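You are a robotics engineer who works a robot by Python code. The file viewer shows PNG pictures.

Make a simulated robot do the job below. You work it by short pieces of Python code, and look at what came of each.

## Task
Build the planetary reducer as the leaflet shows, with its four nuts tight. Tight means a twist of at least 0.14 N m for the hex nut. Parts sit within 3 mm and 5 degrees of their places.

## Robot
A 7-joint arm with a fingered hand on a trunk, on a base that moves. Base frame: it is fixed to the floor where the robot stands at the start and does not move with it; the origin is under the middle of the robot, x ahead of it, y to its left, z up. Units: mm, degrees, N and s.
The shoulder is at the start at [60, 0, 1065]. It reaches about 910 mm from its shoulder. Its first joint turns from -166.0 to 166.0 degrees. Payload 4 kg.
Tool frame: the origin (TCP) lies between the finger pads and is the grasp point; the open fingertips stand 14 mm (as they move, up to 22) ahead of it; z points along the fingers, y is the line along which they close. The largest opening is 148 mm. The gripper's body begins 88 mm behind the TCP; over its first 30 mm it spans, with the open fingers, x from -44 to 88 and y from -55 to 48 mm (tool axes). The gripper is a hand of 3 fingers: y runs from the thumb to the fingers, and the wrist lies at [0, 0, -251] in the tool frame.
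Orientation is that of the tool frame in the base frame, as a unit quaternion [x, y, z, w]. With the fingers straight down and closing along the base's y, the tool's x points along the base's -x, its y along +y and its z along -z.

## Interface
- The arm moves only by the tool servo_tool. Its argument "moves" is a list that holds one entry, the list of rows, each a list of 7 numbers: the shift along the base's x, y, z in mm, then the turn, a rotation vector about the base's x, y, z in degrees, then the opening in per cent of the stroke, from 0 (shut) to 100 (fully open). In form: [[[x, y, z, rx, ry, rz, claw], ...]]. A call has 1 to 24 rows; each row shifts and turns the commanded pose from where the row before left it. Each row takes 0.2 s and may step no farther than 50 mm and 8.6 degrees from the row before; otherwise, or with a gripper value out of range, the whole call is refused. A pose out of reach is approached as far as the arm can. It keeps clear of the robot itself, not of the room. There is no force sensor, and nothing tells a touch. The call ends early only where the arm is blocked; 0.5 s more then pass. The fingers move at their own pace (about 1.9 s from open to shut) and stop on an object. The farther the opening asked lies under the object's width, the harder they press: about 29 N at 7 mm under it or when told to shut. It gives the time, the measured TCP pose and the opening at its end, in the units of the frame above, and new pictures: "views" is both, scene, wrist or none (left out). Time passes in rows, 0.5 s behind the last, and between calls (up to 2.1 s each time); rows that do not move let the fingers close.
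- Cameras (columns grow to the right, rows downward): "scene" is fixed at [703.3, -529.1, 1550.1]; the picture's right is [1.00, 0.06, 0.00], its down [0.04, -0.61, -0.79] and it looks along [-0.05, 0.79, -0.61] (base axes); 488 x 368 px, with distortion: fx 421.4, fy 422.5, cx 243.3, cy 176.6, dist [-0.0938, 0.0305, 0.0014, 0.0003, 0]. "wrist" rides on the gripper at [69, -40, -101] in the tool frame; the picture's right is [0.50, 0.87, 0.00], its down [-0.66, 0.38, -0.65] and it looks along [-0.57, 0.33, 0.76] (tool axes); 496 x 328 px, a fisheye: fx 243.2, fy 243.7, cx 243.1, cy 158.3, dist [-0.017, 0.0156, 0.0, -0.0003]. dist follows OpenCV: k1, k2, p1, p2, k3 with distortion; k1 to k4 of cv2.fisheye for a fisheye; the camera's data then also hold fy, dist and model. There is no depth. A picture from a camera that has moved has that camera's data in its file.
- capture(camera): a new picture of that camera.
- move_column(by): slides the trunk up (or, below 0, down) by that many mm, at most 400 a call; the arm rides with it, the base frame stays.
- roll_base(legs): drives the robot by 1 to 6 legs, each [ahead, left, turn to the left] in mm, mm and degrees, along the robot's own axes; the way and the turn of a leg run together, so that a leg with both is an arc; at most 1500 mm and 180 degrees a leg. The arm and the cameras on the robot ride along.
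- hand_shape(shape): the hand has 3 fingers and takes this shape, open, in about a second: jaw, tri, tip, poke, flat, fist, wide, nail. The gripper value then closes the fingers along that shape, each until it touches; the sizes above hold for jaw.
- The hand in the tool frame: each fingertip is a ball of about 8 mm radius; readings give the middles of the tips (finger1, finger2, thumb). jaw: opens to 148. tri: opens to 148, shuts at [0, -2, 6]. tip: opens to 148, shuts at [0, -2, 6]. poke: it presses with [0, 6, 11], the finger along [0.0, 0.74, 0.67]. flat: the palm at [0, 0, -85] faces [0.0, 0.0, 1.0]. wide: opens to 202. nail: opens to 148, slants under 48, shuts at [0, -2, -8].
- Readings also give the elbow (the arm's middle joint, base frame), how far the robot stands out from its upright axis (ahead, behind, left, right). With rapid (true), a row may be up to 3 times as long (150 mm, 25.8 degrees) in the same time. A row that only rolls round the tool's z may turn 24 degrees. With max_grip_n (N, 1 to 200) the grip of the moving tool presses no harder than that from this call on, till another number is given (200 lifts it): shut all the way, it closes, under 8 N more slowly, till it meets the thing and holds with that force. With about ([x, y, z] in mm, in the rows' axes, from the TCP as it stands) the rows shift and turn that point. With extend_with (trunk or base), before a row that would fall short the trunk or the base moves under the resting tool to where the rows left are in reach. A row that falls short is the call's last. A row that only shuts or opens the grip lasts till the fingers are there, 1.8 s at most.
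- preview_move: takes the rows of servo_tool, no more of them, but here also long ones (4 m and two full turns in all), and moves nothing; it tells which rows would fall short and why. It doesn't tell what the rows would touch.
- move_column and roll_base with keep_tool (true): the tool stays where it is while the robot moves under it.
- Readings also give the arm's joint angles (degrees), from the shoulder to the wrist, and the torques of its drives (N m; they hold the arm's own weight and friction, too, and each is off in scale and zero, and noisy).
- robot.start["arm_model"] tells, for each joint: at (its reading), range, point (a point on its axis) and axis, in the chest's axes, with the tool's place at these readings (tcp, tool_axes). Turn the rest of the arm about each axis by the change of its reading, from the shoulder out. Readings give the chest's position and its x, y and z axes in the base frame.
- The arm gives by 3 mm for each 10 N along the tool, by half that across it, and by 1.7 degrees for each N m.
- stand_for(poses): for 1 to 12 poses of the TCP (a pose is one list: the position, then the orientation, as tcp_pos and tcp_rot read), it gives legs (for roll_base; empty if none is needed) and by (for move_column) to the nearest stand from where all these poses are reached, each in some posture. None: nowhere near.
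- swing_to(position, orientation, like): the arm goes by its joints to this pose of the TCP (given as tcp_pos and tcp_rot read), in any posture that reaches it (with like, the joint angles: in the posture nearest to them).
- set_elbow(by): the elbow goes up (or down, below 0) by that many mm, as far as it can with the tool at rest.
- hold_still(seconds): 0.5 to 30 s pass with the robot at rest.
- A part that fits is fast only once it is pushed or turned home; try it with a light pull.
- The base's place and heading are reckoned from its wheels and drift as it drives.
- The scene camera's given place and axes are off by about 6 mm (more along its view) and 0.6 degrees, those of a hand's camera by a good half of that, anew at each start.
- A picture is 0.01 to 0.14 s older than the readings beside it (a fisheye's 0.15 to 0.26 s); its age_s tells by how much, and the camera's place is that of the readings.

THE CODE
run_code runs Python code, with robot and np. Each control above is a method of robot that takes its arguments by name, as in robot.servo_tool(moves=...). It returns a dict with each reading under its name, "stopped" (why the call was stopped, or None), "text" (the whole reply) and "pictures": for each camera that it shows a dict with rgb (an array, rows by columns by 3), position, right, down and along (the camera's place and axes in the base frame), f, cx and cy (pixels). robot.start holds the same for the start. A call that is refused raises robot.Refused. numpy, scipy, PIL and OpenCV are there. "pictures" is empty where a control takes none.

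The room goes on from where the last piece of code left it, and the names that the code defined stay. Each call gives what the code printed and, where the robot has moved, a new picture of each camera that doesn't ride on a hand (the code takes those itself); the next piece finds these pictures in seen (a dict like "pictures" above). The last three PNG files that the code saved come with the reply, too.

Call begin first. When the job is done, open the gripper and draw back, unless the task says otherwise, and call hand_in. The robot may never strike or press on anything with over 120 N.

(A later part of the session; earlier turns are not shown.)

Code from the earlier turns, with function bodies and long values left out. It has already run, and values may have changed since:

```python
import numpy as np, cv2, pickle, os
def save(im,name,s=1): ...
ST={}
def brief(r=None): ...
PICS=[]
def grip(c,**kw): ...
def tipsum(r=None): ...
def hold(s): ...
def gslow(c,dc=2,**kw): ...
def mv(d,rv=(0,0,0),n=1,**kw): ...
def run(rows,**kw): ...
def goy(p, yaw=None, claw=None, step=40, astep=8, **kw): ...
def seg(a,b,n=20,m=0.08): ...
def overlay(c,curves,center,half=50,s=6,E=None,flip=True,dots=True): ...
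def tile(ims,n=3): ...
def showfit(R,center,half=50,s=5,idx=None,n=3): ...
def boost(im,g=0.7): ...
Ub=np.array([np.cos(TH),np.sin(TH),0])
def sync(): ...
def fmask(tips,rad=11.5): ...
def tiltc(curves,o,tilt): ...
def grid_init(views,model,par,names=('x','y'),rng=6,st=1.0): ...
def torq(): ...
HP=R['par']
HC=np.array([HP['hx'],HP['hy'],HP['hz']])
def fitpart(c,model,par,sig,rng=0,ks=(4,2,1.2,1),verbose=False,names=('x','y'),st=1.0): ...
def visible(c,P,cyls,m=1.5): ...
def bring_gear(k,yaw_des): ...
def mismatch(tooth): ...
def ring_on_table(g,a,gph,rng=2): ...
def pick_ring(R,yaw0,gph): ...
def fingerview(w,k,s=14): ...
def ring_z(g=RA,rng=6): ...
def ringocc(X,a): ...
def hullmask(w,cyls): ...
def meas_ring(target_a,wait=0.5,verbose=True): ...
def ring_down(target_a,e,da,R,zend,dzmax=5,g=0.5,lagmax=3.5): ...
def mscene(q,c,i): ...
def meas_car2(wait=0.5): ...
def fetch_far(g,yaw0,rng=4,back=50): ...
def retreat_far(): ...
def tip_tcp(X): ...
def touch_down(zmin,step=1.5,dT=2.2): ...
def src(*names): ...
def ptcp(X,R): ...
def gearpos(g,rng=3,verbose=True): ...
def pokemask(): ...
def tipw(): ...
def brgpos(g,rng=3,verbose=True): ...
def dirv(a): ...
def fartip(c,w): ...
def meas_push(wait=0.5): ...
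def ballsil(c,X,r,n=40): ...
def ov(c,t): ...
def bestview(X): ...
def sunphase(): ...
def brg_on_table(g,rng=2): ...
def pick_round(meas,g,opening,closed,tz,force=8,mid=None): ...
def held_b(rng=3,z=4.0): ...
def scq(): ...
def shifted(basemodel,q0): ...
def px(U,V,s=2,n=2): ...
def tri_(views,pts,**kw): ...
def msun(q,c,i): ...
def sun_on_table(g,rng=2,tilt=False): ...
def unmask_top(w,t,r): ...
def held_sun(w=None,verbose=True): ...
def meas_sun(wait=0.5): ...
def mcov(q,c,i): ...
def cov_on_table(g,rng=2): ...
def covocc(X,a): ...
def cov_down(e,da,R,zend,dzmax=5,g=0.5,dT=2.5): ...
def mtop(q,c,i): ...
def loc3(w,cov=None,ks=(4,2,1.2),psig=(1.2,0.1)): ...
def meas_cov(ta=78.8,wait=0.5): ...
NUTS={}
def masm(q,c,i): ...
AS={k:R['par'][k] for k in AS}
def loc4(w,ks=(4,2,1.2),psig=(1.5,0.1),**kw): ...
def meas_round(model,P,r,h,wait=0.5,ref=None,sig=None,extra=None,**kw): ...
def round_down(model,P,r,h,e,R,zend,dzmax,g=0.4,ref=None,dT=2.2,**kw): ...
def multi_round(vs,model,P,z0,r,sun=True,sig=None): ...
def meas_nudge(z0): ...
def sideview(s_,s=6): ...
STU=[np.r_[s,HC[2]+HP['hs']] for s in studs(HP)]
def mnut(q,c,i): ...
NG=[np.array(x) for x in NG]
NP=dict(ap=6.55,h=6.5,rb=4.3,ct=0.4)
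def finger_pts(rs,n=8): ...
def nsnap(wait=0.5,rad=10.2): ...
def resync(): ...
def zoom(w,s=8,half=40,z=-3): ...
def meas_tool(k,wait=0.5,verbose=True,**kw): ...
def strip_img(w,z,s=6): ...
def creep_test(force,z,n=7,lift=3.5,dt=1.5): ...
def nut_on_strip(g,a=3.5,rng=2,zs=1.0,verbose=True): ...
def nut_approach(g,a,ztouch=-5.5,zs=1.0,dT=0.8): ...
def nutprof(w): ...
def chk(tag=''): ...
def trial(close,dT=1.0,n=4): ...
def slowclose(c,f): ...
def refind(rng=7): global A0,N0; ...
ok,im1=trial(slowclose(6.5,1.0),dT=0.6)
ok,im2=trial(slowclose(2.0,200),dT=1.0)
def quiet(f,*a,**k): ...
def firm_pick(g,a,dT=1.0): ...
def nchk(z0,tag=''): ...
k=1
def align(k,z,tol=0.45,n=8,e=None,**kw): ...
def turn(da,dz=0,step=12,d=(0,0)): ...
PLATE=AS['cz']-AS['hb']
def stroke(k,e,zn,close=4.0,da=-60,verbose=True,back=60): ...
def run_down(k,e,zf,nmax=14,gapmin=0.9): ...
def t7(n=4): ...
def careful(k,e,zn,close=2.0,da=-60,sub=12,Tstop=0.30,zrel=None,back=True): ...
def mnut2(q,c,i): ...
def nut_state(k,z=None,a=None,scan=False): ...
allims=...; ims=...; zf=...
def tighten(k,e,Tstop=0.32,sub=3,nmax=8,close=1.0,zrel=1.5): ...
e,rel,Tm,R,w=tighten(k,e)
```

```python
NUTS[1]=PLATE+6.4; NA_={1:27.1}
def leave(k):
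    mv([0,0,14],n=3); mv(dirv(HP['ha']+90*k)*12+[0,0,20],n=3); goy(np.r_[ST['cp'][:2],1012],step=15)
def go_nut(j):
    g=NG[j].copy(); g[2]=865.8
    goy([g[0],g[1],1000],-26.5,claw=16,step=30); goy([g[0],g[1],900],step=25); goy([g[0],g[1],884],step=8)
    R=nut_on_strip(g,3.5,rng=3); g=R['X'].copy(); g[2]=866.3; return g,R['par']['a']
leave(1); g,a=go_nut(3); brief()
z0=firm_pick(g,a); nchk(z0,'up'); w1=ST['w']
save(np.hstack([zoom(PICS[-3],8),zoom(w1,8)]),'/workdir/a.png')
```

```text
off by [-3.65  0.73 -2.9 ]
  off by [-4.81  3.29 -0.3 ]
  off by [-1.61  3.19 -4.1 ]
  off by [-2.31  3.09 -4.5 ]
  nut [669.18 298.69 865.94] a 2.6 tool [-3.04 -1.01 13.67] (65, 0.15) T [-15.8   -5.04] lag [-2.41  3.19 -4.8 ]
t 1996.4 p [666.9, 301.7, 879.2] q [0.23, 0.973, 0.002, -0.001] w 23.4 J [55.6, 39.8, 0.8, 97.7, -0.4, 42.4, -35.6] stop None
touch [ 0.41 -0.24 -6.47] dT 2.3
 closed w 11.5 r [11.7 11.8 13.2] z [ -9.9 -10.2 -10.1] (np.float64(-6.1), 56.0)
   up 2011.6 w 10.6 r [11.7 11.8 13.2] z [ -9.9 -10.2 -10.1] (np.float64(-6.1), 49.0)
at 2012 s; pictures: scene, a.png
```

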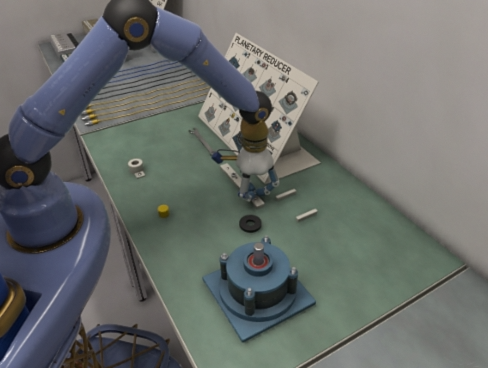

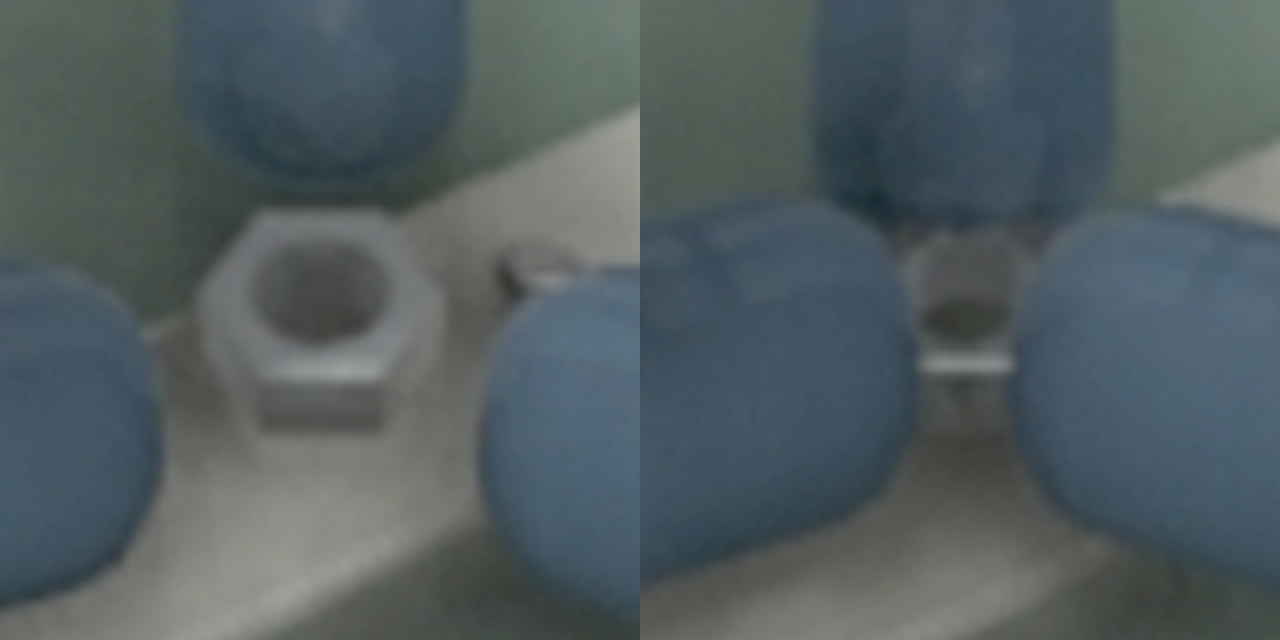

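```python
def jiggle():
    c_=ST['claw']; run([[0,0,2,0,0,0,c_],[6,0,0,0,0,5,c_],[-6,6,0,0,0,-5,c_],[0,-6,0,0,0,0,c_],[0,0,-2,0,0,0,c_]])
YS={0:-161.2,1:-71.2,2:18.8,3:-131.2}
def carry(k,z0):
    jiggle(); nchk(z0,'jiggle'); sync(); s=STU[k]; phi=HP['ha']+90*k
    goy(ST['cp']+[0,0,25]-Ub*10,step=8); goy(ST['cp']-Ub*50+[0,0,10],step=12); nchk(z0,'clear')
    goy(np.r_[ST['cp'][:2],1010],step=14); goy(np.r_[s[:2],1010],YS[k],step=16,astep=6); nchk(z0,'above'); sync()
    goy(np.r_[(s+dirv(phi)*4)[:2],985],step=10); goy(s+[0,0,12],step=10); nchk(z0,'over'); brief()
k=3; carry(k,z0); e=meas_tool(k); im1=overlay(ST['c'],masm(AS,ST['c'],0),np.array([243.,170]),160,3)
turn(-60,0,12); e2=meas_tool(k); im2=overlay(ST['c'],masm(AS,ST['c'],0),np.array([243.,170]),160,3)
save(np.hstack([im1,im2]),'/workdir/a.png')
```

```text
jiggle 2013.5 w 10.6 r [11.7 11.8 13.2] z [ -9.9 -10.2 -10.1] (np.float64(-6.1), 51.0)
   clear 2016.6 w 10.6 r [11.7 11.8 13.2] z [ -9.9 -10.2 -10.1] (np.float64(-6.1), 40.0)
   above 2023.6 w 10.6 r [11.8 11.3 12.5] z [-9.3 -8.8 -8.8] (np.float64(-6.0), 4.0)
Traceback (most recent call last):
  File "code195", line 9, in <module>
    k=3; carry(k,z0); e=meas_tool(k); im1=overlay(ST['c'],masm(AS,ST['c'],0),np.array([243.,170]),160,3)
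         ~~~~~^^^^^^
  File "code195", line 7, in carry
    goy(np.r_[ST['cp'][:2],1010],step=14); goy(np.r_[s[:2],1010],YS[k],step=16,astep=6); nchk(z0,'above'); sync()
                                                                                         ~~~~^^^^^^^^^^^^
  File "code185", line 10, in nchk
    assert abs(z[0]-z0)<0.5 and z[1]>12 and ST['r']['gripper_width']>8,'nut moved'
           ^^^^^^^^^^^^^^^^^^^^^^^^^^^^^^^^^^^^^^^^^^^^^^^^^^^^^^^^^^^
AssertionError: nut moved
at 2024 s; pictures: scene
```

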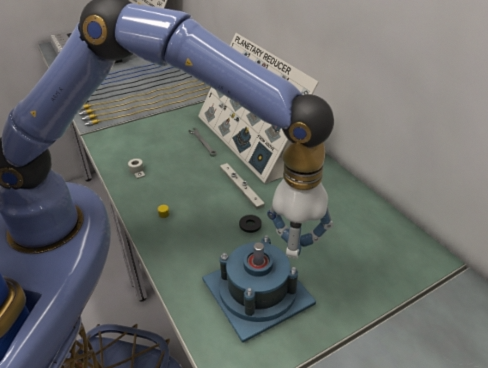

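```python
im0=zoom(ST['w'],6)
def nchk(z0,tag=''):
    w=nsnap(); z=nutprof(w); print('  ',tag,round(ST['r']['clock'],1),tipsum(),z); ST['w']=w
    assert (abs(z[0]-z0)<0.5 or z[1]<12) and ST['r']['gripper_width']>8,'nut moved'
s=STU[k]; phi=HP['ha']+90*k; sync()
goy(np.r_[(s+dirv(phi)*4)[:2],985],step=10); goy(s+[0,0,12],step=10); nchk(z0,'over'); brief()
e=meas_tool(k); im1=overlay(ST['c'],masm(AS,ST['c'],0),np.array([243.,170]),160,2.3)
turn(-60,0,12); e2=meas_tool(k); im2=overlay(ST['c'],masm(AS,ST['c'],0),np.array([243.,170]),160,2.3)
save(tile([im1,im2,im0],3)[:,:1960],'/workdir/a.png')
```

```text
over 2026.0 w 10.6 r [11.8 11.3 12.5] z [-9.3 -8.8 -8.8] (np.float64(-6.05), 18.0)
t 2026.0 p [759.5, -7.6, 957.6] q [0.91, 0.415, 0.004, 0.005] w 10.6 J [75.8, 40.4, -23.5, 84.1, 17.5, 58.5, 20.2] stop None
t2026.5 tcp-stud [ 0.67  0.52 10.3 ] tilt [ 0.4 -0.2] (202, 0.31) [ 0.41  0.39 -0.54] T [-16.    -5.87   0.03] lag [-0.15 -0.4  -1.1 ] w 10.6 r [11.8 11.3 12.5] z [-9.3 -8.8 -8.8]
t2028.3 tcp-stud [ 1.47  1.54 10.63] tilt [ 0.1 -0.3] (202, 0.37) [0.63 1.   0.53] T [-15.99  -5.46  -0.04] lag [ 0.55  0.   -1.5 ] w 10.6 r [11.8 11.3 12.5] z [-9.3 -8.8 -8.8]
at 2028 s; pictures: scene, a.png
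```

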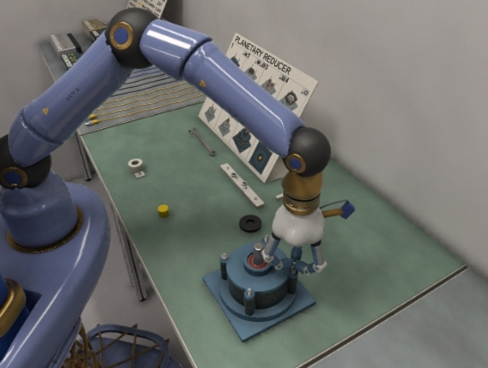

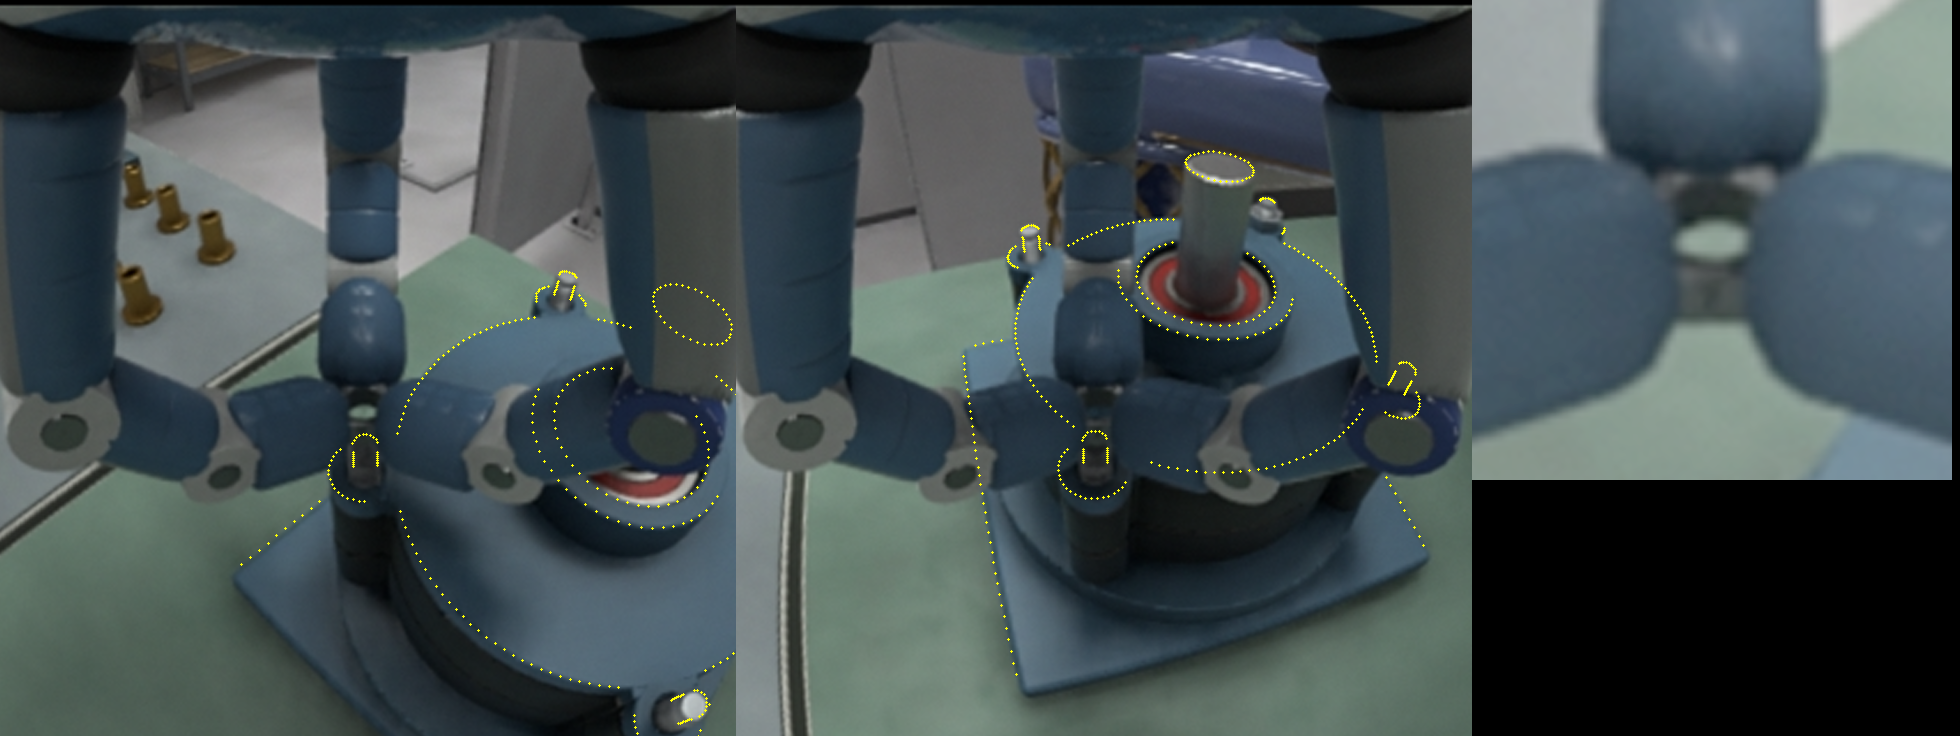

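```python
def start_nut(k,z0):
    e=quiet(align,k,3.0); print('aligned',e); T0=np.mean([torq()[1],(hold(0.5),torq()[1])[1]]); ims=[]; hit=0
    for i in range(16):
        dT=torq()[1]-T0
        if dT>0.9:
            if e[2]<-4.8: break
            hit+=1; print('   rests at',e); assert hit<4,'does not slide on'
            mv([-0.6*e[0],-0.6*e[1],0.8]); e=meas_tool(k,verbose=False); continue
        mv([-0.4*e[0],-0.4*e[1],-1.3]); e=meas_tool(k,verbose=False); print('  ',e,nutprof(ST['w']),'dT %.1f'%(torq()[1]-T0))
        assert e[2]>-9,'too deep'
    ims.append(zoom(ST['w'],6))
    turn(-60,-0.2,7); e=meas_tool(k,verbose=False); print('turned',e,'T7',torq()[6],'dT %.1f'%(torq()[1]-T0)); ims.append(zoom(ST['w'],6))
    z1=e[2]; up=0
    for i in range(4):
        mv([0,0,1.3]); up+=1.3; e=meas_tool(k,verbose=False); dT=torq()[1]-T0; print('   pull',e,'dT %.1f'%dT)
        if dT<-0.9 or e[2]>z1+1.5: break
    caught=dT<-0.9 and e[2]<z1+1.0; print('caught',caught)
    mv([0,0,-1.3 if caught else -up]); gslow(13,2); turn(60,0,20)
    NUTS[k]=HC[2]+67.4; e,zn,an,R=nut_state(k,scan=True); print('gap %.2f rel %.1f'%(zn-6.5-PLATE,(an-ST['yaw'])%60-30),R['q']); ims.append(boost(showfit(R,R['X'],40,6,n=1)))
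    return e,zn,caught,np.hstack(ims)
turn(60,0,12); e,zn,caught,im=start_nut(k,z0); save(im,'/workdir/a.png')
```

```text
aligned [-0.4  -0.03  3.72]
   [-0.34 -0.08  2.09] (np.float64(-5.55), 4.0) dT -0.3
   [-0.29 -0.19  0.97] (np.float64(-5.65), 5.0) dT -0.3
   [ 0.72 -0.21 -0.43] (np.float64(-5.3), 5.0) dT -0.1
   [-0.39  0.16 -1.39] (np.float64(-7.5), 21.0) dT 1.2
   rests at [-0.39  0.16 -1.39]
   [ 0.15  0.18 -2.11] (np.float64(-7.3), 26.0) dT -0.0
   [ 0.37  0.58 -2.91] (np.float64(-7.45), 24.0) dT 0.7
   [ 0.03  0.13 -5.01] (np.float64(-7.35), 3.0) dT 0.2
   [ 0.19  0.08 -5.1 ] (np.float64(-3.95), 2.0) dT 1.8
turned [ 0.56  0.08 -5.04] T7 0.02 dT 1.5
   pull [ 0.6   0.15 -4.92] dT 0.4
   pull [ 0.58  0.19 -4.91] dT -2.5
caught True
gap 4.37 rel -0.1 (67, 0.19)
at 2055 s; pictures: scene, a.png
```

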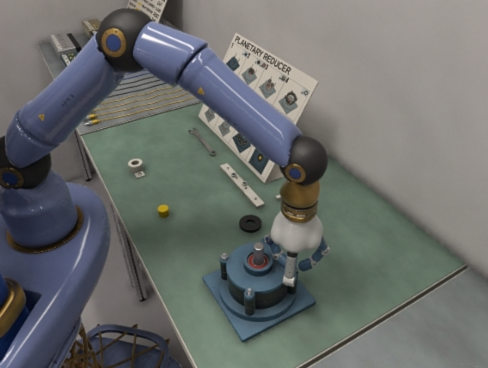

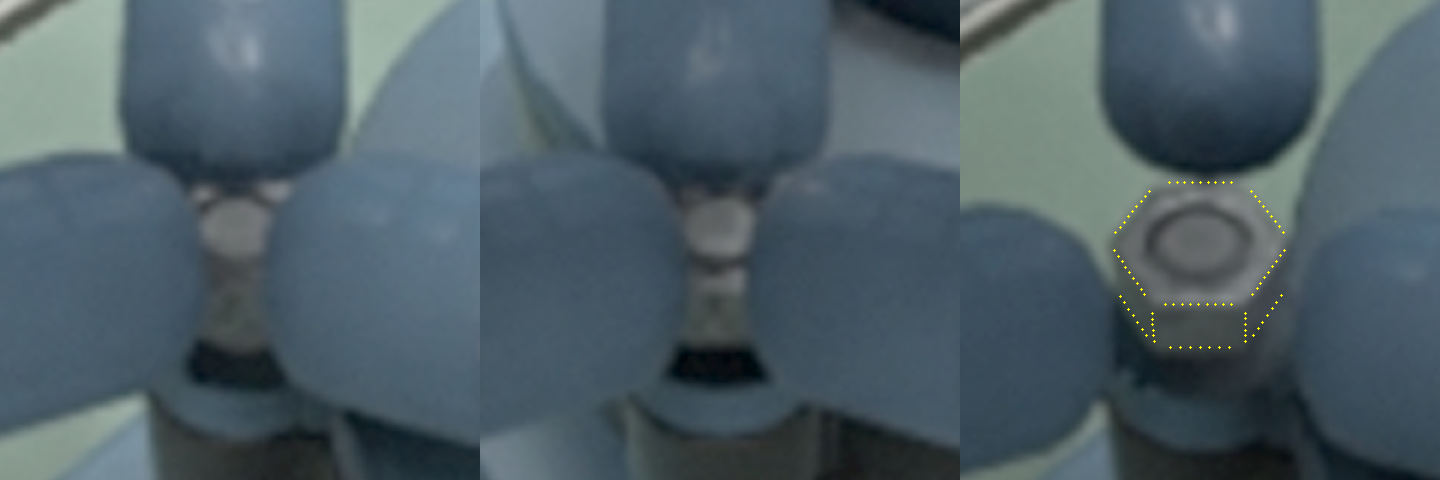

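```python
NUTS[3]=zn
e,zf,R=run_down(3,e,zn,nmax=25)
save(boost(showfit(R,R['X'],40,6,n=1)),'/workdir/a.png') if False else None
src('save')
```

```text
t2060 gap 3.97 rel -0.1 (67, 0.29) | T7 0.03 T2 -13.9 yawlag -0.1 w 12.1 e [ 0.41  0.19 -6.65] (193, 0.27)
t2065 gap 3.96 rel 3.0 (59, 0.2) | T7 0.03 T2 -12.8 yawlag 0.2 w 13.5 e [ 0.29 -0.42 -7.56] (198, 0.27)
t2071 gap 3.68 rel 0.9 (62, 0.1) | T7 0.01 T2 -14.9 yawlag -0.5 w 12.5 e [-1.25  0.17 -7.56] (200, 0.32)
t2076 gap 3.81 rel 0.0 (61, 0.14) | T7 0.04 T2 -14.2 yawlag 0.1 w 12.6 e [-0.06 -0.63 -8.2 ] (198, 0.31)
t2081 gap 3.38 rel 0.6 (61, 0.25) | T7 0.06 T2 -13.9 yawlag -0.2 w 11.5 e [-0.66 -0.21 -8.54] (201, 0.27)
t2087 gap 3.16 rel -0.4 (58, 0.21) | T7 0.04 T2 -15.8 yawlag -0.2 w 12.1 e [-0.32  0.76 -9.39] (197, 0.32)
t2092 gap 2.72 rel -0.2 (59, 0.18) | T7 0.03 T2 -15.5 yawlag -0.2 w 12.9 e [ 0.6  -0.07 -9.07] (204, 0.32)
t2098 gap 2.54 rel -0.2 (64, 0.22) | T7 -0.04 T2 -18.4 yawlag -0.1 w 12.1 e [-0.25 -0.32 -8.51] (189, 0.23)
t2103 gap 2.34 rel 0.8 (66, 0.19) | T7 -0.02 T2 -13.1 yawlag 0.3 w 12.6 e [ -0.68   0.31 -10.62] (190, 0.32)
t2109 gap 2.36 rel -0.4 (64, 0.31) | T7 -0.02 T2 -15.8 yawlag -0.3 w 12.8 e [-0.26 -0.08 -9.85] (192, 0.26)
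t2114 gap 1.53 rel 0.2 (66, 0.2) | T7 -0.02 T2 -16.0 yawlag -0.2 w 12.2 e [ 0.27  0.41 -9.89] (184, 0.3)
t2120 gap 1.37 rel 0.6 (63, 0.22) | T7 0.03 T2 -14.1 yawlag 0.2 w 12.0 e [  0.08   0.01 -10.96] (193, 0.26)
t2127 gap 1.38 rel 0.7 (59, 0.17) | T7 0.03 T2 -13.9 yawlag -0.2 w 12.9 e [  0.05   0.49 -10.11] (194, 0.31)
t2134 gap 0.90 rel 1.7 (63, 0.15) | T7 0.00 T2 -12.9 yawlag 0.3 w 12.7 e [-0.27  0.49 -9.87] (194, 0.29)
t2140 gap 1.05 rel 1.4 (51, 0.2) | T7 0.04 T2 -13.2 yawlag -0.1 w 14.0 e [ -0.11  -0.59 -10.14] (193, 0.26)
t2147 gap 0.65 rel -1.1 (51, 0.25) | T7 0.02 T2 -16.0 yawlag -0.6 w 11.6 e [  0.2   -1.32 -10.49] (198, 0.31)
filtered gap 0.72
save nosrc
at 2147 s; pictures: scene
```

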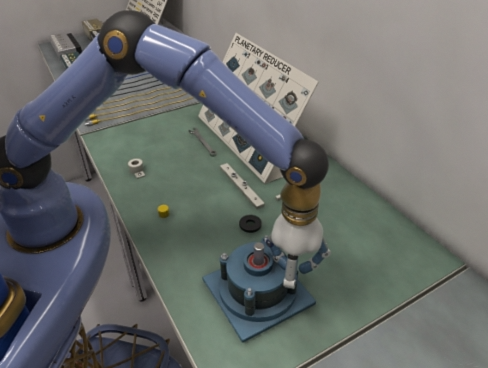

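```python
k=3
def seat(k,e,zf,nmax=9):
    for i in range(nmax):
        e,zn,rel,Tm,R,ims=careful(k,e,zf); zf=max(zf-0.208,PLATE+6.5); NUTS[k]=zf
        if Tm>0.1 or abs(rel)>8: return e,zf,R,True
    return e,zf,R,False
e,zf,R,ok=seat(k,e,zf); print(ok)
from PIL import Image
Image.fromarray(boost(showfit(R,R['X'],40,6,n=1))).save('/workdir/a.png')
```

```text
t2162 turned -60 T7 -0.01 0.01 0.02 0.03 0.02 0.02 | gap 0.96 rel -0.2 (63, 0.14) T2 -15.5 w 8.2 r [11.7 12.1 11.9] z [-9.4 -9.  -9.6] e [-0.05  0.36 -9.07]
t2177 turned -60 T7 0.02 -0.02 0.02 0.07 -0.01 0.02 | gap 0.83 rel 1.2 (64, 0.21) T2 -13.9 w 8.9 r [12.2 12.2 11.6] z [-9.6 -9.4 -8.7] e [ -0.59   0.06 -10.61]
t2188 turned -60 T7 0.01 0.02 0.02 0.01 -0.04 0.03 | gap 0.69 rel -0.3 (52, 0.14) T2 -15.6 w 10.5 r [12.2 12.3 12.1] z [ -9.5 -10.8  -9.9] e [ -1.12  -0.1  -10.14]
t2199 turned -60 T7 -0.03 -0.02 0.08 0.05 0.03 -0.01 | gap 0.53 rel 0.7 (56, 0.09) T2 -14.6 w 8.6 r [11.6 12.5 10.7] z [-8.8 -8.4 -8.7] e [ -0.47   0.41 -10.43]
t2217 turned -60 T7 0.01 -0.03 0.04 0.01 0.03 0.02 | gap 0.19 rel 0.5 (57, 0.1) T2 -15.6 w 8.8 r [11.6 11.6 12.4] z [-9.3 -8.7 -9.7] e [  0.61   0.48 -10.42]
t2228 turned -60 T7 -0.01 0.03 0.03 0.02 0.04 0.06 | gap 0.22 rel 1.1 (58, 0.23) T2 -14.3 w 10.0 r [11.7 12.7 12.3] z [-8.9 -9.2 -8.7] e [ -0.48  -0.24 -10.2 ]
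t2238 turned -60 T7 0.00 0.02 0.07 0.02 0.00 -0.06 | gap 0.01 rel 4.3 (59, 0.23) T2 -14.6 w 9.1 r [10.2 12.  12. ] z [-8.7 -9.2 -9.5] e [-0.34 -0.47 -9.32]
t2255 turned -60 T7 0.02 0.08 0.07 0.12 0.11 0.08 | gap 0.16 rel 2.2 (63, 0.19) T2 -12.2 w 6.8 r [ 9.4  9.8 10. ] z [-11.5  -9.5 -10.2] e [ 0.56 -0.2  -9.08]
True
at 2255 s; pictures: scene, a.png
```

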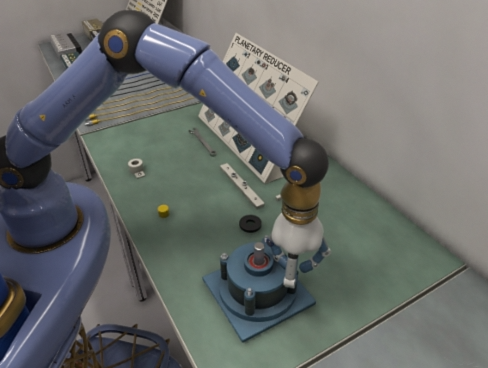

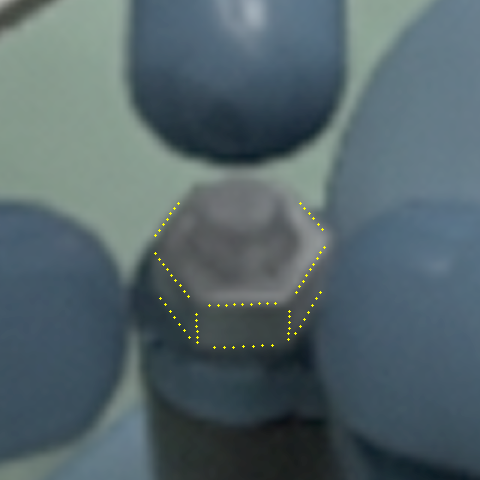

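```python
e,rel,Tm,R,w=tighten(k,e)
Image.fromarray(np.hstack([boost(showfit(R,R['X'],40,6,n=1)),zoom(w,6)])).save('/workdir/a.png')
```

```text
t2286 turned 24 T7 open 0.01/-0.01: [0.03 0.07 0.09 0.08 0.12 0.11 0.14 0.13 0.13] | gap 0.06 rel 3.5 a 22.3 (59, 0.16) T2 -10.2 w 6.1 r [9.5 9.3 9.8] z [ -9.9 -10.4  -9.9]
at 2286 s; pictures: scene, a.png
```

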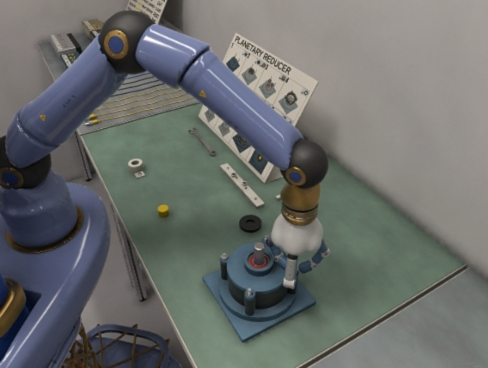

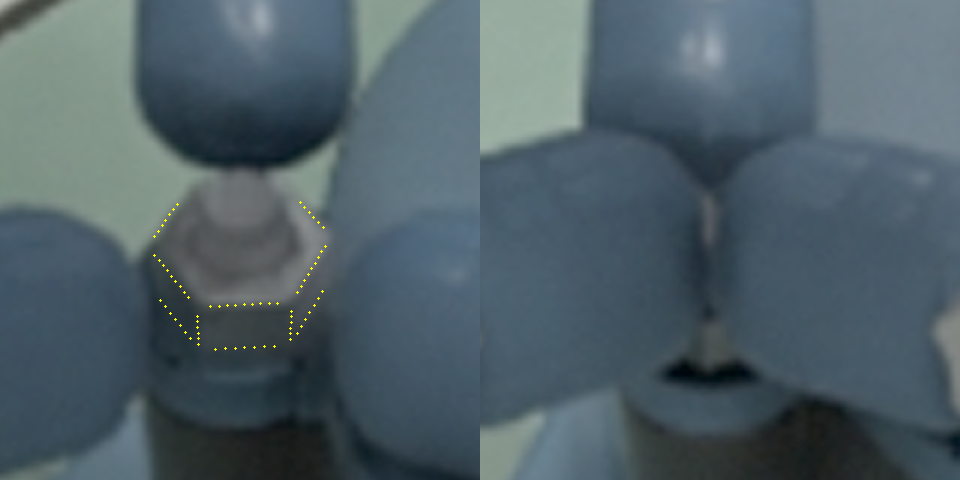

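```python
print(e, torq())
mv([-0.5*e[0],-0.5*e[1],0.6*(PLATE+0.3-STU[k][2]-e[2])]); e=meas_tool(k,verbose=False,skip=(k,)); print(e,torq()[1])
for i in range(3):
    d=np.r_[-0.55*e[:2],0.6*(PLATE+0.3-STU[k][2]-e[2])]
    if np.hypot(e[0],e[1])<0.5 and abs(d[2])<0.3: break
    mv(d); e=meas_tool(k,verbose=False,skip=(k,)); print(e,torq()[1])
gslow(9,2); print(tipsum(),torq()[1]); gslow(4,0.9); print(tipsum(),torq()[1]); w1=nsnap(0); gslow(2,0.5); print(tipsum(),torq()[1]); w2=nsnap(0)
Image.fromarray(np.hstack([zoom(w1,6),zoom(w2,6)])).save('/workdir/a.png')
```

```text
[ -0.71  -0.11 -10.59] [  0.66 -15.64  -2.6   -5.64   0.03  -0.15   0.03]
[  0.73  -0.83 -11.31] -15.13
[  0.41   0.3  -11.4 ] -14.66
[  0.49   0.4  -11.48] -14.71
[  0.39   0.27 -11.47] -14.83
w 13.6 r [10.4 13.2 13.3] z [-12.2 -10.4 -10.2] -15.46
w 12.3 r [10.4 13.2 13.3] z [-12.2 -10.4 -10.2] -15.16
w 12.0 r [10.4 13.2 13.3] z [-12.2 -10.4 -10.2] -15.28
at 2294 s; pictures: scene, a.png
```

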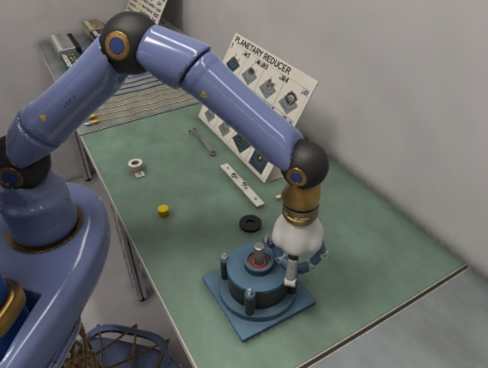

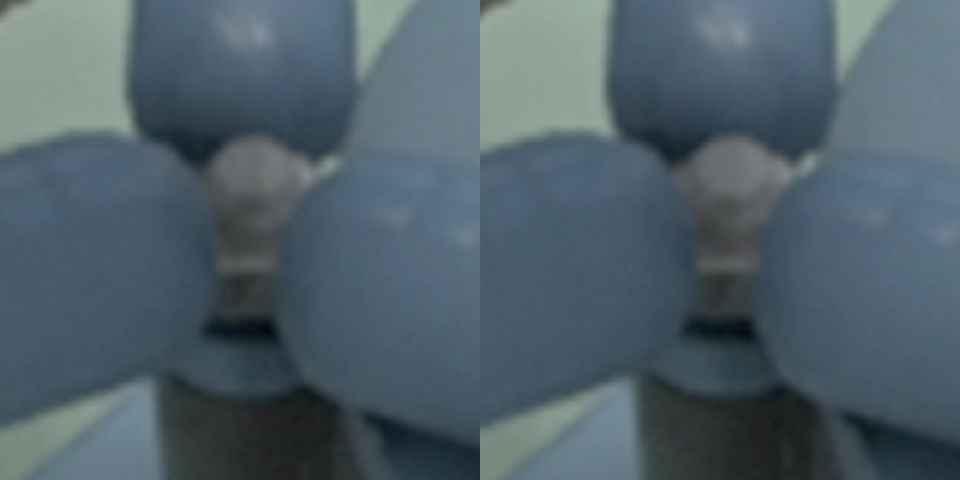

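```python
Tz=t7(4); out=[Tz]; done=0; ims=[]
for i in range(14):
    turn(-3,0,6); done+=3; out.append(t7(4)); print(done,'%.2f'%out[-1],tipsum())
    if i%3==2: ims.append(zoom(nsnap(0),4))
    if out[-1]>0.32 or (i>1 and out[-1]<max(out)-0.08 and max(out)>0.15): break
ims.append(zoom(nsnap(0),4))
grip(13); hold(0.5); print('open',t7(4)); turn(done,0,20)
e,z2,a2,R=nut_state(k,PLATE+6.3,scan=True); rel=(a2-ST['yaw'])%60-30
print('gap %.2f rel %.1f a %.1f'%(z2-6.5-PLATE,rel,a2%60),R['q'],e)
Image.fromarray(np.hstack(ims)).save('/workdir/a.png')
Image.fromarray(boost(showfit(R,R['X'],40,6,n=1))).save('/workdir/b.png')
```

```text
3 0.04 w 10.9 r [ 8.1 10.   9.6] z [-12.1 -11.5 -12.1]
6 0.09 w 9.7 r [ 8.6 10.1  9.6] z [-11.1 -10.  -11.3]
9 0.04 w 9.2 r [8.6 9.3 9.6] z [-11.1 -10.6 -11.3]
12 0.07 w 9.0 r [8.6 9.3 9.6] z [-11.1 -10.6 -11.3]
15 0.10 w 9.1 r [8.6 9.4 9.6] z [-11.1 -11.5 -11.3]
18 0.09 w 9.1 r [8.6 9.4 9.6] z [-11.1 -11.5 -11.3]
21 0.10 w 9.1 r [8.6 9.4 9.6] z [-11.1 -11.5 -11.3]
24 0.11 w 8.8 r [8.6 9.4 9.6] z [-11.1 -11.5 -11.3]
27 0.10 w 8.6 r [7.9 9.4 9.6] z [-11.  -11.5 -11.3]
30 0.12 w 8.6 r [8.  9.4 9.6] z [-11.4 -11.5 -11.3]
33 0.17 w 8.8 r [8.3 9.4 9.6] z [-11.  -11.5 -11.3]
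36 0.18 w 8.8 r [9.4 9.4 9.6] z [-10.7 -11.5 -11.3]
39 0.17 w 8.8 r [ 9.4 10.7  9.6] z [-10.7 -11.  -11.3]
42 0.16 w 8.8 r [ 9.4 10.7  9.6] z [-10.7 -11.  -11.3]
open 0.0125
gap 0.07 rel 3.9 a 22.7 (68, 0.16) [ -0.13   0.69 -10.74]
at 2330 s; pictures: scene, a.png, b.png
```

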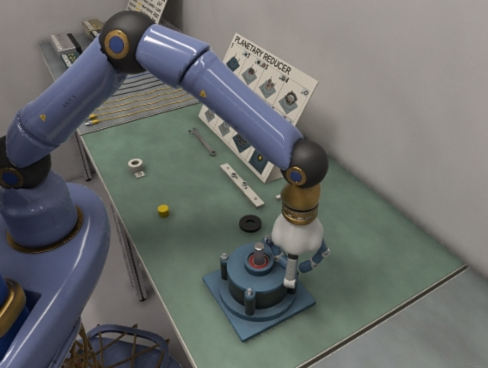

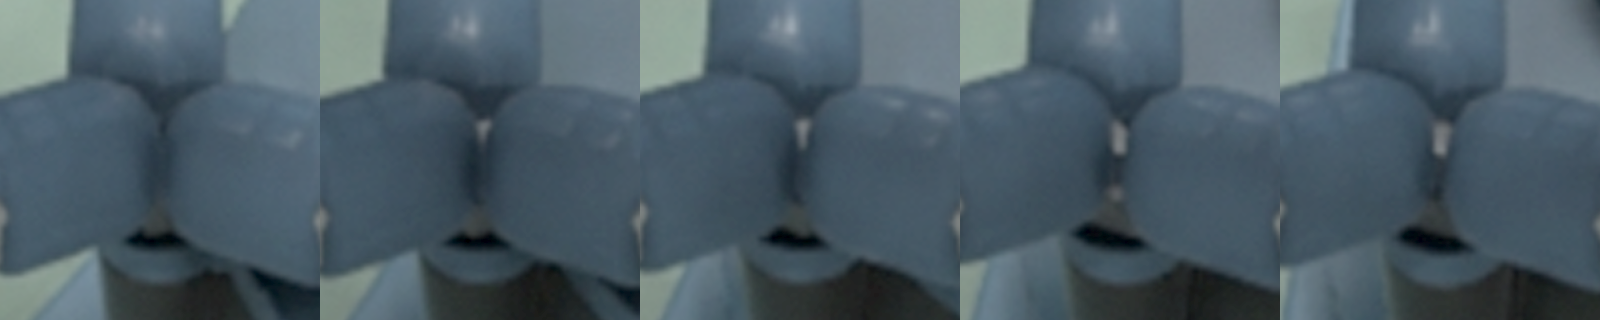

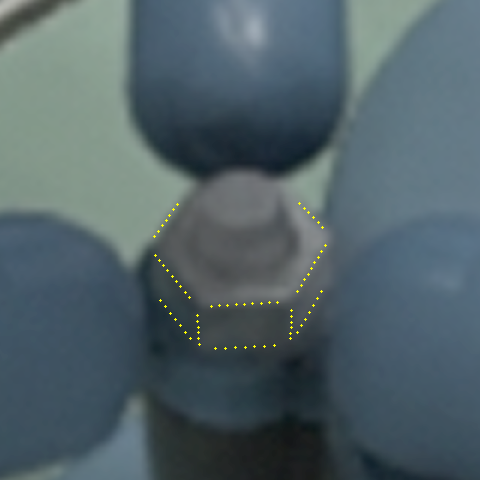

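```python
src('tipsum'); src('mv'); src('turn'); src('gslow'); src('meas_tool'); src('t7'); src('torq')
def t2(n=2):
    v=[torq()[1]]
    for i in range(n-1): hold(0.5); v.append(torq()[1])
    return float(np.mean(v))
T0=t2(3); print('T0',T0,'lag',ST['p']-ST['cp'],tipsum())
for i in range(6):
    mv([-0.3*e[0],-0.3*e[1],-1.0]); e=meas_tool(k,verbose=False,skip=(k,)); dT=t2(2)-T0
    print('zrel %.2f'%(e[2]+STU[k][2]-PLATE),e,'dT %.1f'%dT,'lag',np.round(ST['p']-ST['cp'],1),tipsum())
    if dT>2.5: break
Image.fromarray(zoom(nsnap(0),6)).save('/workdir/a.png')
```

```text
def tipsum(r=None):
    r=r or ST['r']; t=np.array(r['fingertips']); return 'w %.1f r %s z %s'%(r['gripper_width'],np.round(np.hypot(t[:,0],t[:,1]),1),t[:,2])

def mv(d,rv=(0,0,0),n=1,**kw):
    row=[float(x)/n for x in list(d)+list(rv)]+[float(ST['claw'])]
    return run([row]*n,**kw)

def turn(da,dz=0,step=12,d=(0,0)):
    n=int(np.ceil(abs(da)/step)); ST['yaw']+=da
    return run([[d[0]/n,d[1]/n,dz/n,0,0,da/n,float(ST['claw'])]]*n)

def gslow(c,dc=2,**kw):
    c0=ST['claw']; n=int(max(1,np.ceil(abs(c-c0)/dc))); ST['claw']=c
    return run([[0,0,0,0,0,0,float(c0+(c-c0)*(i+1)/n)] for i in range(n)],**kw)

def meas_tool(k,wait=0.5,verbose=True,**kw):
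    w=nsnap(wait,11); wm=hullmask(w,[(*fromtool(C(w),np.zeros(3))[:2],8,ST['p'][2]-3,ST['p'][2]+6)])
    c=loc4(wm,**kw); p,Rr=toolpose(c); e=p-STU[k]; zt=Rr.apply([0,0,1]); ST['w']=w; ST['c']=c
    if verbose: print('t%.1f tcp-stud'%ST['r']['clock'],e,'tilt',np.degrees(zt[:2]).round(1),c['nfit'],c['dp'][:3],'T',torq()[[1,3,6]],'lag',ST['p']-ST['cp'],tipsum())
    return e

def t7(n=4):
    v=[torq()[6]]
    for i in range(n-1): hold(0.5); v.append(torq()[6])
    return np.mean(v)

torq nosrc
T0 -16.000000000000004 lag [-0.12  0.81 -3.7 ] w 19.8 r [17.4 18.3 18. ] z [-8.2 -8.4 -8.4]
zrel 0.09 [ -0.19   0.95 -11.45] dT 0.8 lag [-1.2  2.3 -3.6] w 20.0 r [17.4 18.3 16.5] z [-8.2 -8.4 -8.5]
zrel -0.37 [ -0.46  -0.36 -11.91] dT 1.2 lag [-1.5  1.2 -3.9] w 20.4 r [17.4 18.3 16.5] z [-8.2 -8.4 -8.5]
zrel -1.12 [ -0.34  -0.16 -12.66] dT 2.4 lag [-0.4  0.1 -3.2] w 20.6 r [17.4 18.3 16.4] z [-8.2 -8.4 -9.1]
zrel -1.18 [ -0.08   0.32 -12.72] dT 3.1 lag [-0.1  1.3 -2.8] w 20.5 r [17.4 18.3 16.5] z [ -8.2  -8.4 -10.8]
at 2337 s; pictures: scene, a.png
```

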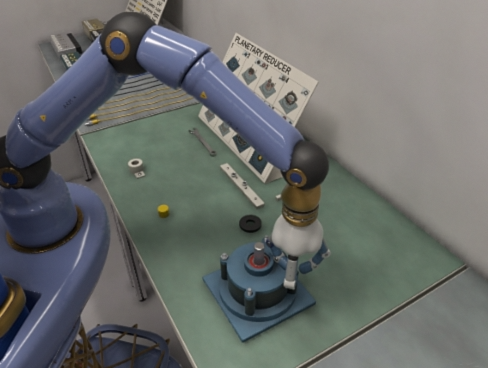

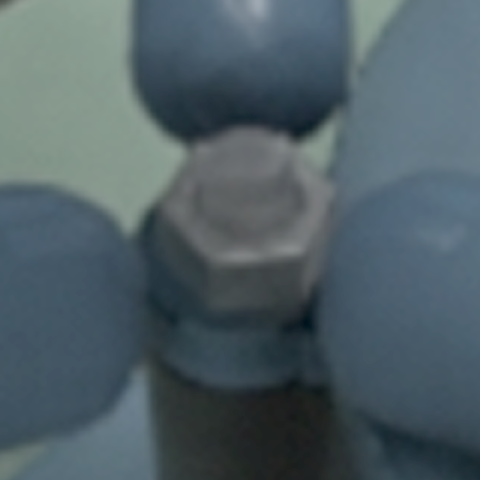

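```python
def gstate(k,T0,tag=''):
    e=meas_tool(k,verbose=False,skip=(k,)); zr=e[2]+STU[k][2]-PLATE; t=np.array(ST['r']['fingertips'])
    print(tag,'zrel %.2f'%zr,e[:2],'dT2 %.1f'%(torq()[1]-T0),'T7 %.2f'%torq()[6],'lag',np.round(ST['p']-ST['cp'],1),tipsum(),'ballbottom',np.round(zr-t[:,2]-8,1))
    return e
gslow(9,2); gstate(k,T0,'9'); gslow(5,0.9); gstate(k,T0,'5'); ims=[zoom(ST['w'],5)]
mv([0,0,-2],n=2); gstate(k,T0,'-2')
gslow(2,0.9); gstate(k,T0,'2'); ims.append(zoom(ST['w'],5))
mv([0,0,-2],n=2); gstate(k,T0,'-4'); ims.append(zoom(ST['w'],5))
Image.fromarray(np.hstack(ims)).save('/workdir/a.png')
```

```text
9 zrel -1.74 [ 1.12 -1.37] dT2 3.7 T7 0.06 lag [-0.1 -0.6 -2.6] w 12.4 r [12.1 12.2 11.6] z [-10.4 -10.3  -9.7] ballbottom [ 0.7  0.6 -0. ]
5 zrel -2.89 [ 0.95 -0.75] dT2 2.2 T7 -0.04 lag [-0.1 -0.1 -3.1] w 9.8 r [8.1 9.8 9.7] z [-11.2 -11.4 -10.7] ballbottom [ 0.3  0.5 -0.2]
-2 zrel -2.94 [ 1.   -0.63] dT2 5.7 T7 -0.01 lag [-0.2  0.  -1.2] w 9.5 r [8.8 9.7 9.7] z [-11.4 -11.  -10.7] ballbottom [ 0.5  0.1 -0.2]
2 zrel -2.07 [ 0.85 -1.2 ] dT2 7.2 T7 -0.01 lag [1.  0.2 1. ] w 8.8 r [ 8.6  8.3 10.4] z [-10.9 -13.3 -10. ] ballbottom [ 0.8  3.2 -0.1]
-4 zrel -0.26 [ 1.31 -0.8 ] dT2 8.3 T7 0.02 lag [ 1.4 -0.1  2.7] w 10.9 r [ 8.6  8.2 10.8] z [-10.6 -12.9 -11.2] ballbottom [2.3 4.6 2.9]
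at 2346 s; pictures: scene, a.png
```

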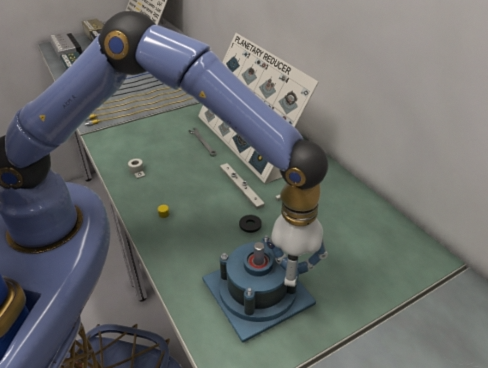

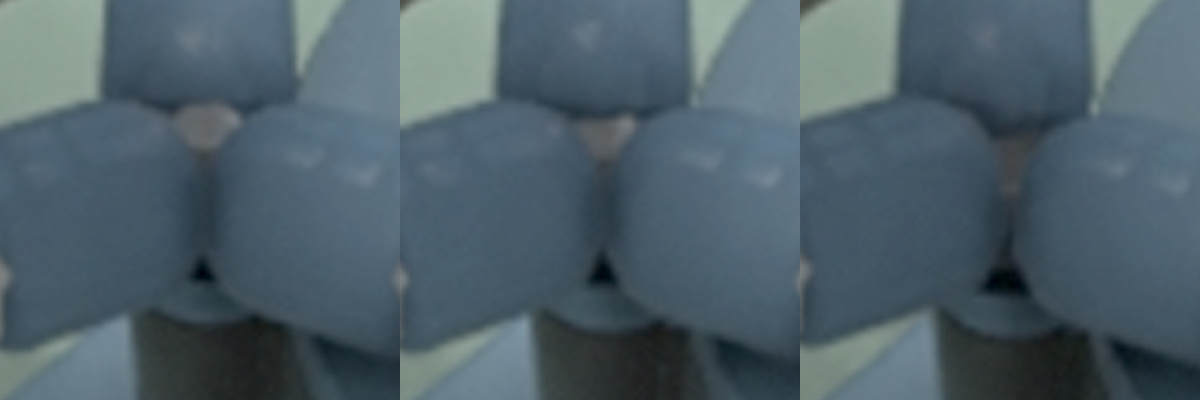

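```python
mv([0,0,4],n=2); grip(13); hold(0.5); e=gstate(k,T0,'open')
for i in range(3):
    d=np.r_[-0.55*e[:2],0.6*(PLATE-0.5-STU[k][2]-e[2])]
    if np.hypot(e[0],e[1])<0.5 and abs(d[2])<0.3: break
    mv(d); e=gstate(k,T0,'al')
gslow(9,2); gslow(6,1.0); e=gstate(k,T0,'6'); ims=[zoom(ST['w'],4)]
done=0
for i in range(10):
    turn(-6,0,6); done+=6; print(done,'T7 %.2f'%t7(2),'dT2 %.1f'%(torq()[1]-T0),'lagz %.1f'%(ST['p']-ST['cp'])[2],tipsum())
    if i%3==2: gstate(k,T0); ims.append(zoom(ST['w'],4))
grip(13); hold(0.5); print('open',t7(4)); turn(done,0,20)
e,z2,a2,R=nut_state(k,PLATE+6.3,scan=True); rel=(a2-ST['yaw'])%60-30
print('gap %.2f rel %.1f a %.1f'%(z2-6.5-PLATE,rel,a2%60),R['q'],e)
Image.fromarray(np.hstack(ims)).save('/workdir/a.png')
```

```text
open zrel -1.69 [0.35 0.28] dT2 2.7 T7 0.00 lag [-1.2  1.1 -2.4] w 19.5 r [16.4 16.5 15.6] z [-8.1 -7.2 -9.7] ballbottom [-1.6 -2.5  0. ]
al zrel -1.62 [ 0.9  -0.02] dT2 2.8 T7 0.01 lag [-0.6  0.9 -3.2] w 19.7 r [16.4 16.5 15.6] z [-8.1 -7.2 -9.7] ballbottom [-1.5 -2.4  0.1]
al zrel -1.11 [ 0.16 -0.58] dT2 2.1 T7 -0.01 lag [-0.8  1.6 -3. ] w 19.3 r [16.4 16.5 17.3] z [-8.1 -7.2 -9.8] ballbottom [-1.  -1.9  0.7]
al zrel -0.71 [-0.53 -0.31] dT2 1.7 T7 0.01 lag [ 0.6  2.2 -4.2] w 19.1 r [16.4 16.5 17. ] z [-8.1 -7.2 -8.4] ballbottom [-0.6 -1.5 -0.3]
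6 zrel 0.07 [-0.22 -0.66] dT2 2.6 T7 0.02 lag [ 0.3  0.5 -2.6] w 11.0 r [11.9 11.8 11.5] z [ -9.2 -10.3 -10.1] ballbottom [1.3 2.4 2.2]
6 T7 0.05 dT2 1.7 lagz -2.5 w 10.7 r [11.1 11.2 12.1] z [-10.   -9.9  -9.2]
12 T7 0.04 dT2 2.2 lagz -2.7 w 10.9 r [12.1 11.4 11.6] z [ -9.7 -10.1  -9.9]
18 T7 0.04 dT2 1.9 lagz -2.7 w 10.9 r [11.8 11.2 11.6] z [-10.3  -9.6  -9.9]
 zrel -0.00 [ 0.29 -0.68] dT2 1.9 T7 0.02 lag [ 0.2  0.3 -2.7] w 10.9 r [11.8 11.2 11.6] z [-10.3  -9.6  -9.9] ballbottom [2.3 1.6 1.9]
24 T7 0.01 dT2 2.4 lagz -3.8 w 10.0 r [11.9 12.1 11.1] z [ -9.9 -10.   -9.4]
30 T7 -0.01 dT2 0.7 lagz -4.3 w 8.4 r [10.1  9.4 10.1] z [-9.9 -9.9 -9.8]
36 T7 0.04 dT2 1.0 lagz -3.5 w 9.1 r [10.8 11.2 10.9] z [-8.5 -9.6 -9.7]
 zrel -1.08 [ 0.19 -0.83] dT2 1.2 T7 0.07 lag [ 0.6  0.7 -3.7] w 8.9 r [10.3 11.1 10.9] z [ -9.8 -10.   -9.7] ballbottom [0.7 0.9 0.6]
42 T7 0.03 dT2 -0.1 lagz -4.7 w 9.3 r [12.1 10.3 11. ] z [-10.8  -9.6 -10. ]
48 T7 0.07 dT2 1.2 lagz -4.6 w 9.8 r [11.7  9.7 10.8] z [-9.7 -9.4 -9.8]
54 T7 0.04 dT2 2.2 lagz -4.6 w 9.8 r [12.   9.7 10.8] z [-10.4  -9.4  -9.8]
 zrel -1.39 [ 0.79 -1.58] dT2 1.4 T7 0.00 lag [ 0.6 -0.2 -5.1] w 10.7 r [ 9.5  9.4 10.8] z [-10.  -10.2  -9.8] ballbottom [0.6 0.8 0.4]
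60 T7 0.00 dT2 0.9 lagz -3.8 w 9.1 r [10.  10.2 10.8] z [-9.9 -9.5 -9.8]
open 0.0125
gap 0.04 rel 8.0 a 26.8 (57, 0.28) [  0.49  -0.07 -12.05]
at 2372 s; pictures: scene, a.png
```

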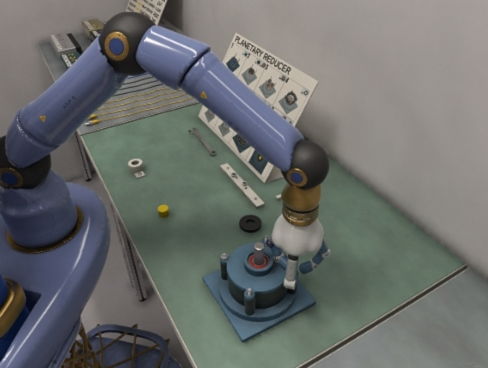

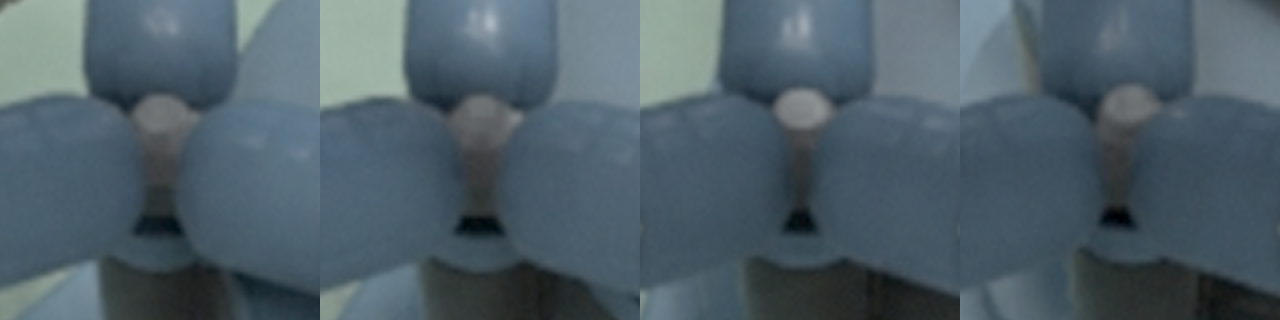

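```python
def centre(k,e,zrel,n=3):
    for i in range(n):
        d=np.r_[-0.55*e[:2],0.6*(PLATE+zrel-STU[k][2]-e[2])]
        if np.hypot(e[0],e[1])<0.6 and abs(d[2])<0.35: break
        mv(d); e=meas_tool(k,verbose=False,skip=(k,))
    return e
def half(k,e,a0,da=-30,close=6.,zrel=0.0,sub=6,nT=2,Tstop=0.33):
    e=centre(k,e,zrel); T20=torq()[1]
    gslow(9,2); gslow(close,1.0); out=[]; done=0; rr=[]
    n=int(round(abs(da)/sub))
    for i in range(n):
        turn(da/n,0,6); done+=da/n; out.append(t7(nT)); t=np.array(ST['r']['fingertips']); rr.append(np.hypot(t[:,0],t[:,1]).mean())
        if out[-1]>Tstop: break
    w=nsnap(0); info='dT2 %.1f'%(torq()[1]-T20)
    grip(13); hold(0.5)
    e,z2,a2,R=nut_state(k,PLATE+6.4,scan=True); d=(a2-a0-done/2+30)%60-30+done/2
    print('t%.0f hand %.0f nut %.1f | T7'%(ST['r']['clock'],done,d),np.round(out,2),'r',np.round(rr,1),info,'| gap %.2f rel %.1f'%(z2-6.5-PLATE,(a2-ST['yaw'])%60-30),R['q'],'yaw %.1f'%ST['yaw'])
    return e,a2,d,out,[zoom(w,4),boost(showfit(R,R['X'],40,4,n=1))]
a0=a2
e,a0,d,out,im1=half(k,e,a0)
e,a0,d,out,im2=half(k,e,a0)
Image.fromarray(np.hstack(im1+im2)).save('/workdir/a.png')
```

```text
t2385 hand -30 nut -2.1 | T7 [0.08 0.09 0.08 0.07 0.08] r [10.8 10.6 10.1 10.4 11.2] dT2 1.3 | gap 0.80 rel -24.0 (47, 0.32) yaw -161.2
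t2397 hand -30 nut -2.2 | T7 [ 0.01 -0.01 -0.    0.    0.1 ] r [12.6 12.6 12.9 12.3 11.1] dT2 -0.1 | gap 0.09 rel 3.7 (39, 0.15) yaw -191.2
at 2397 s; pictures: scene, a.png
```

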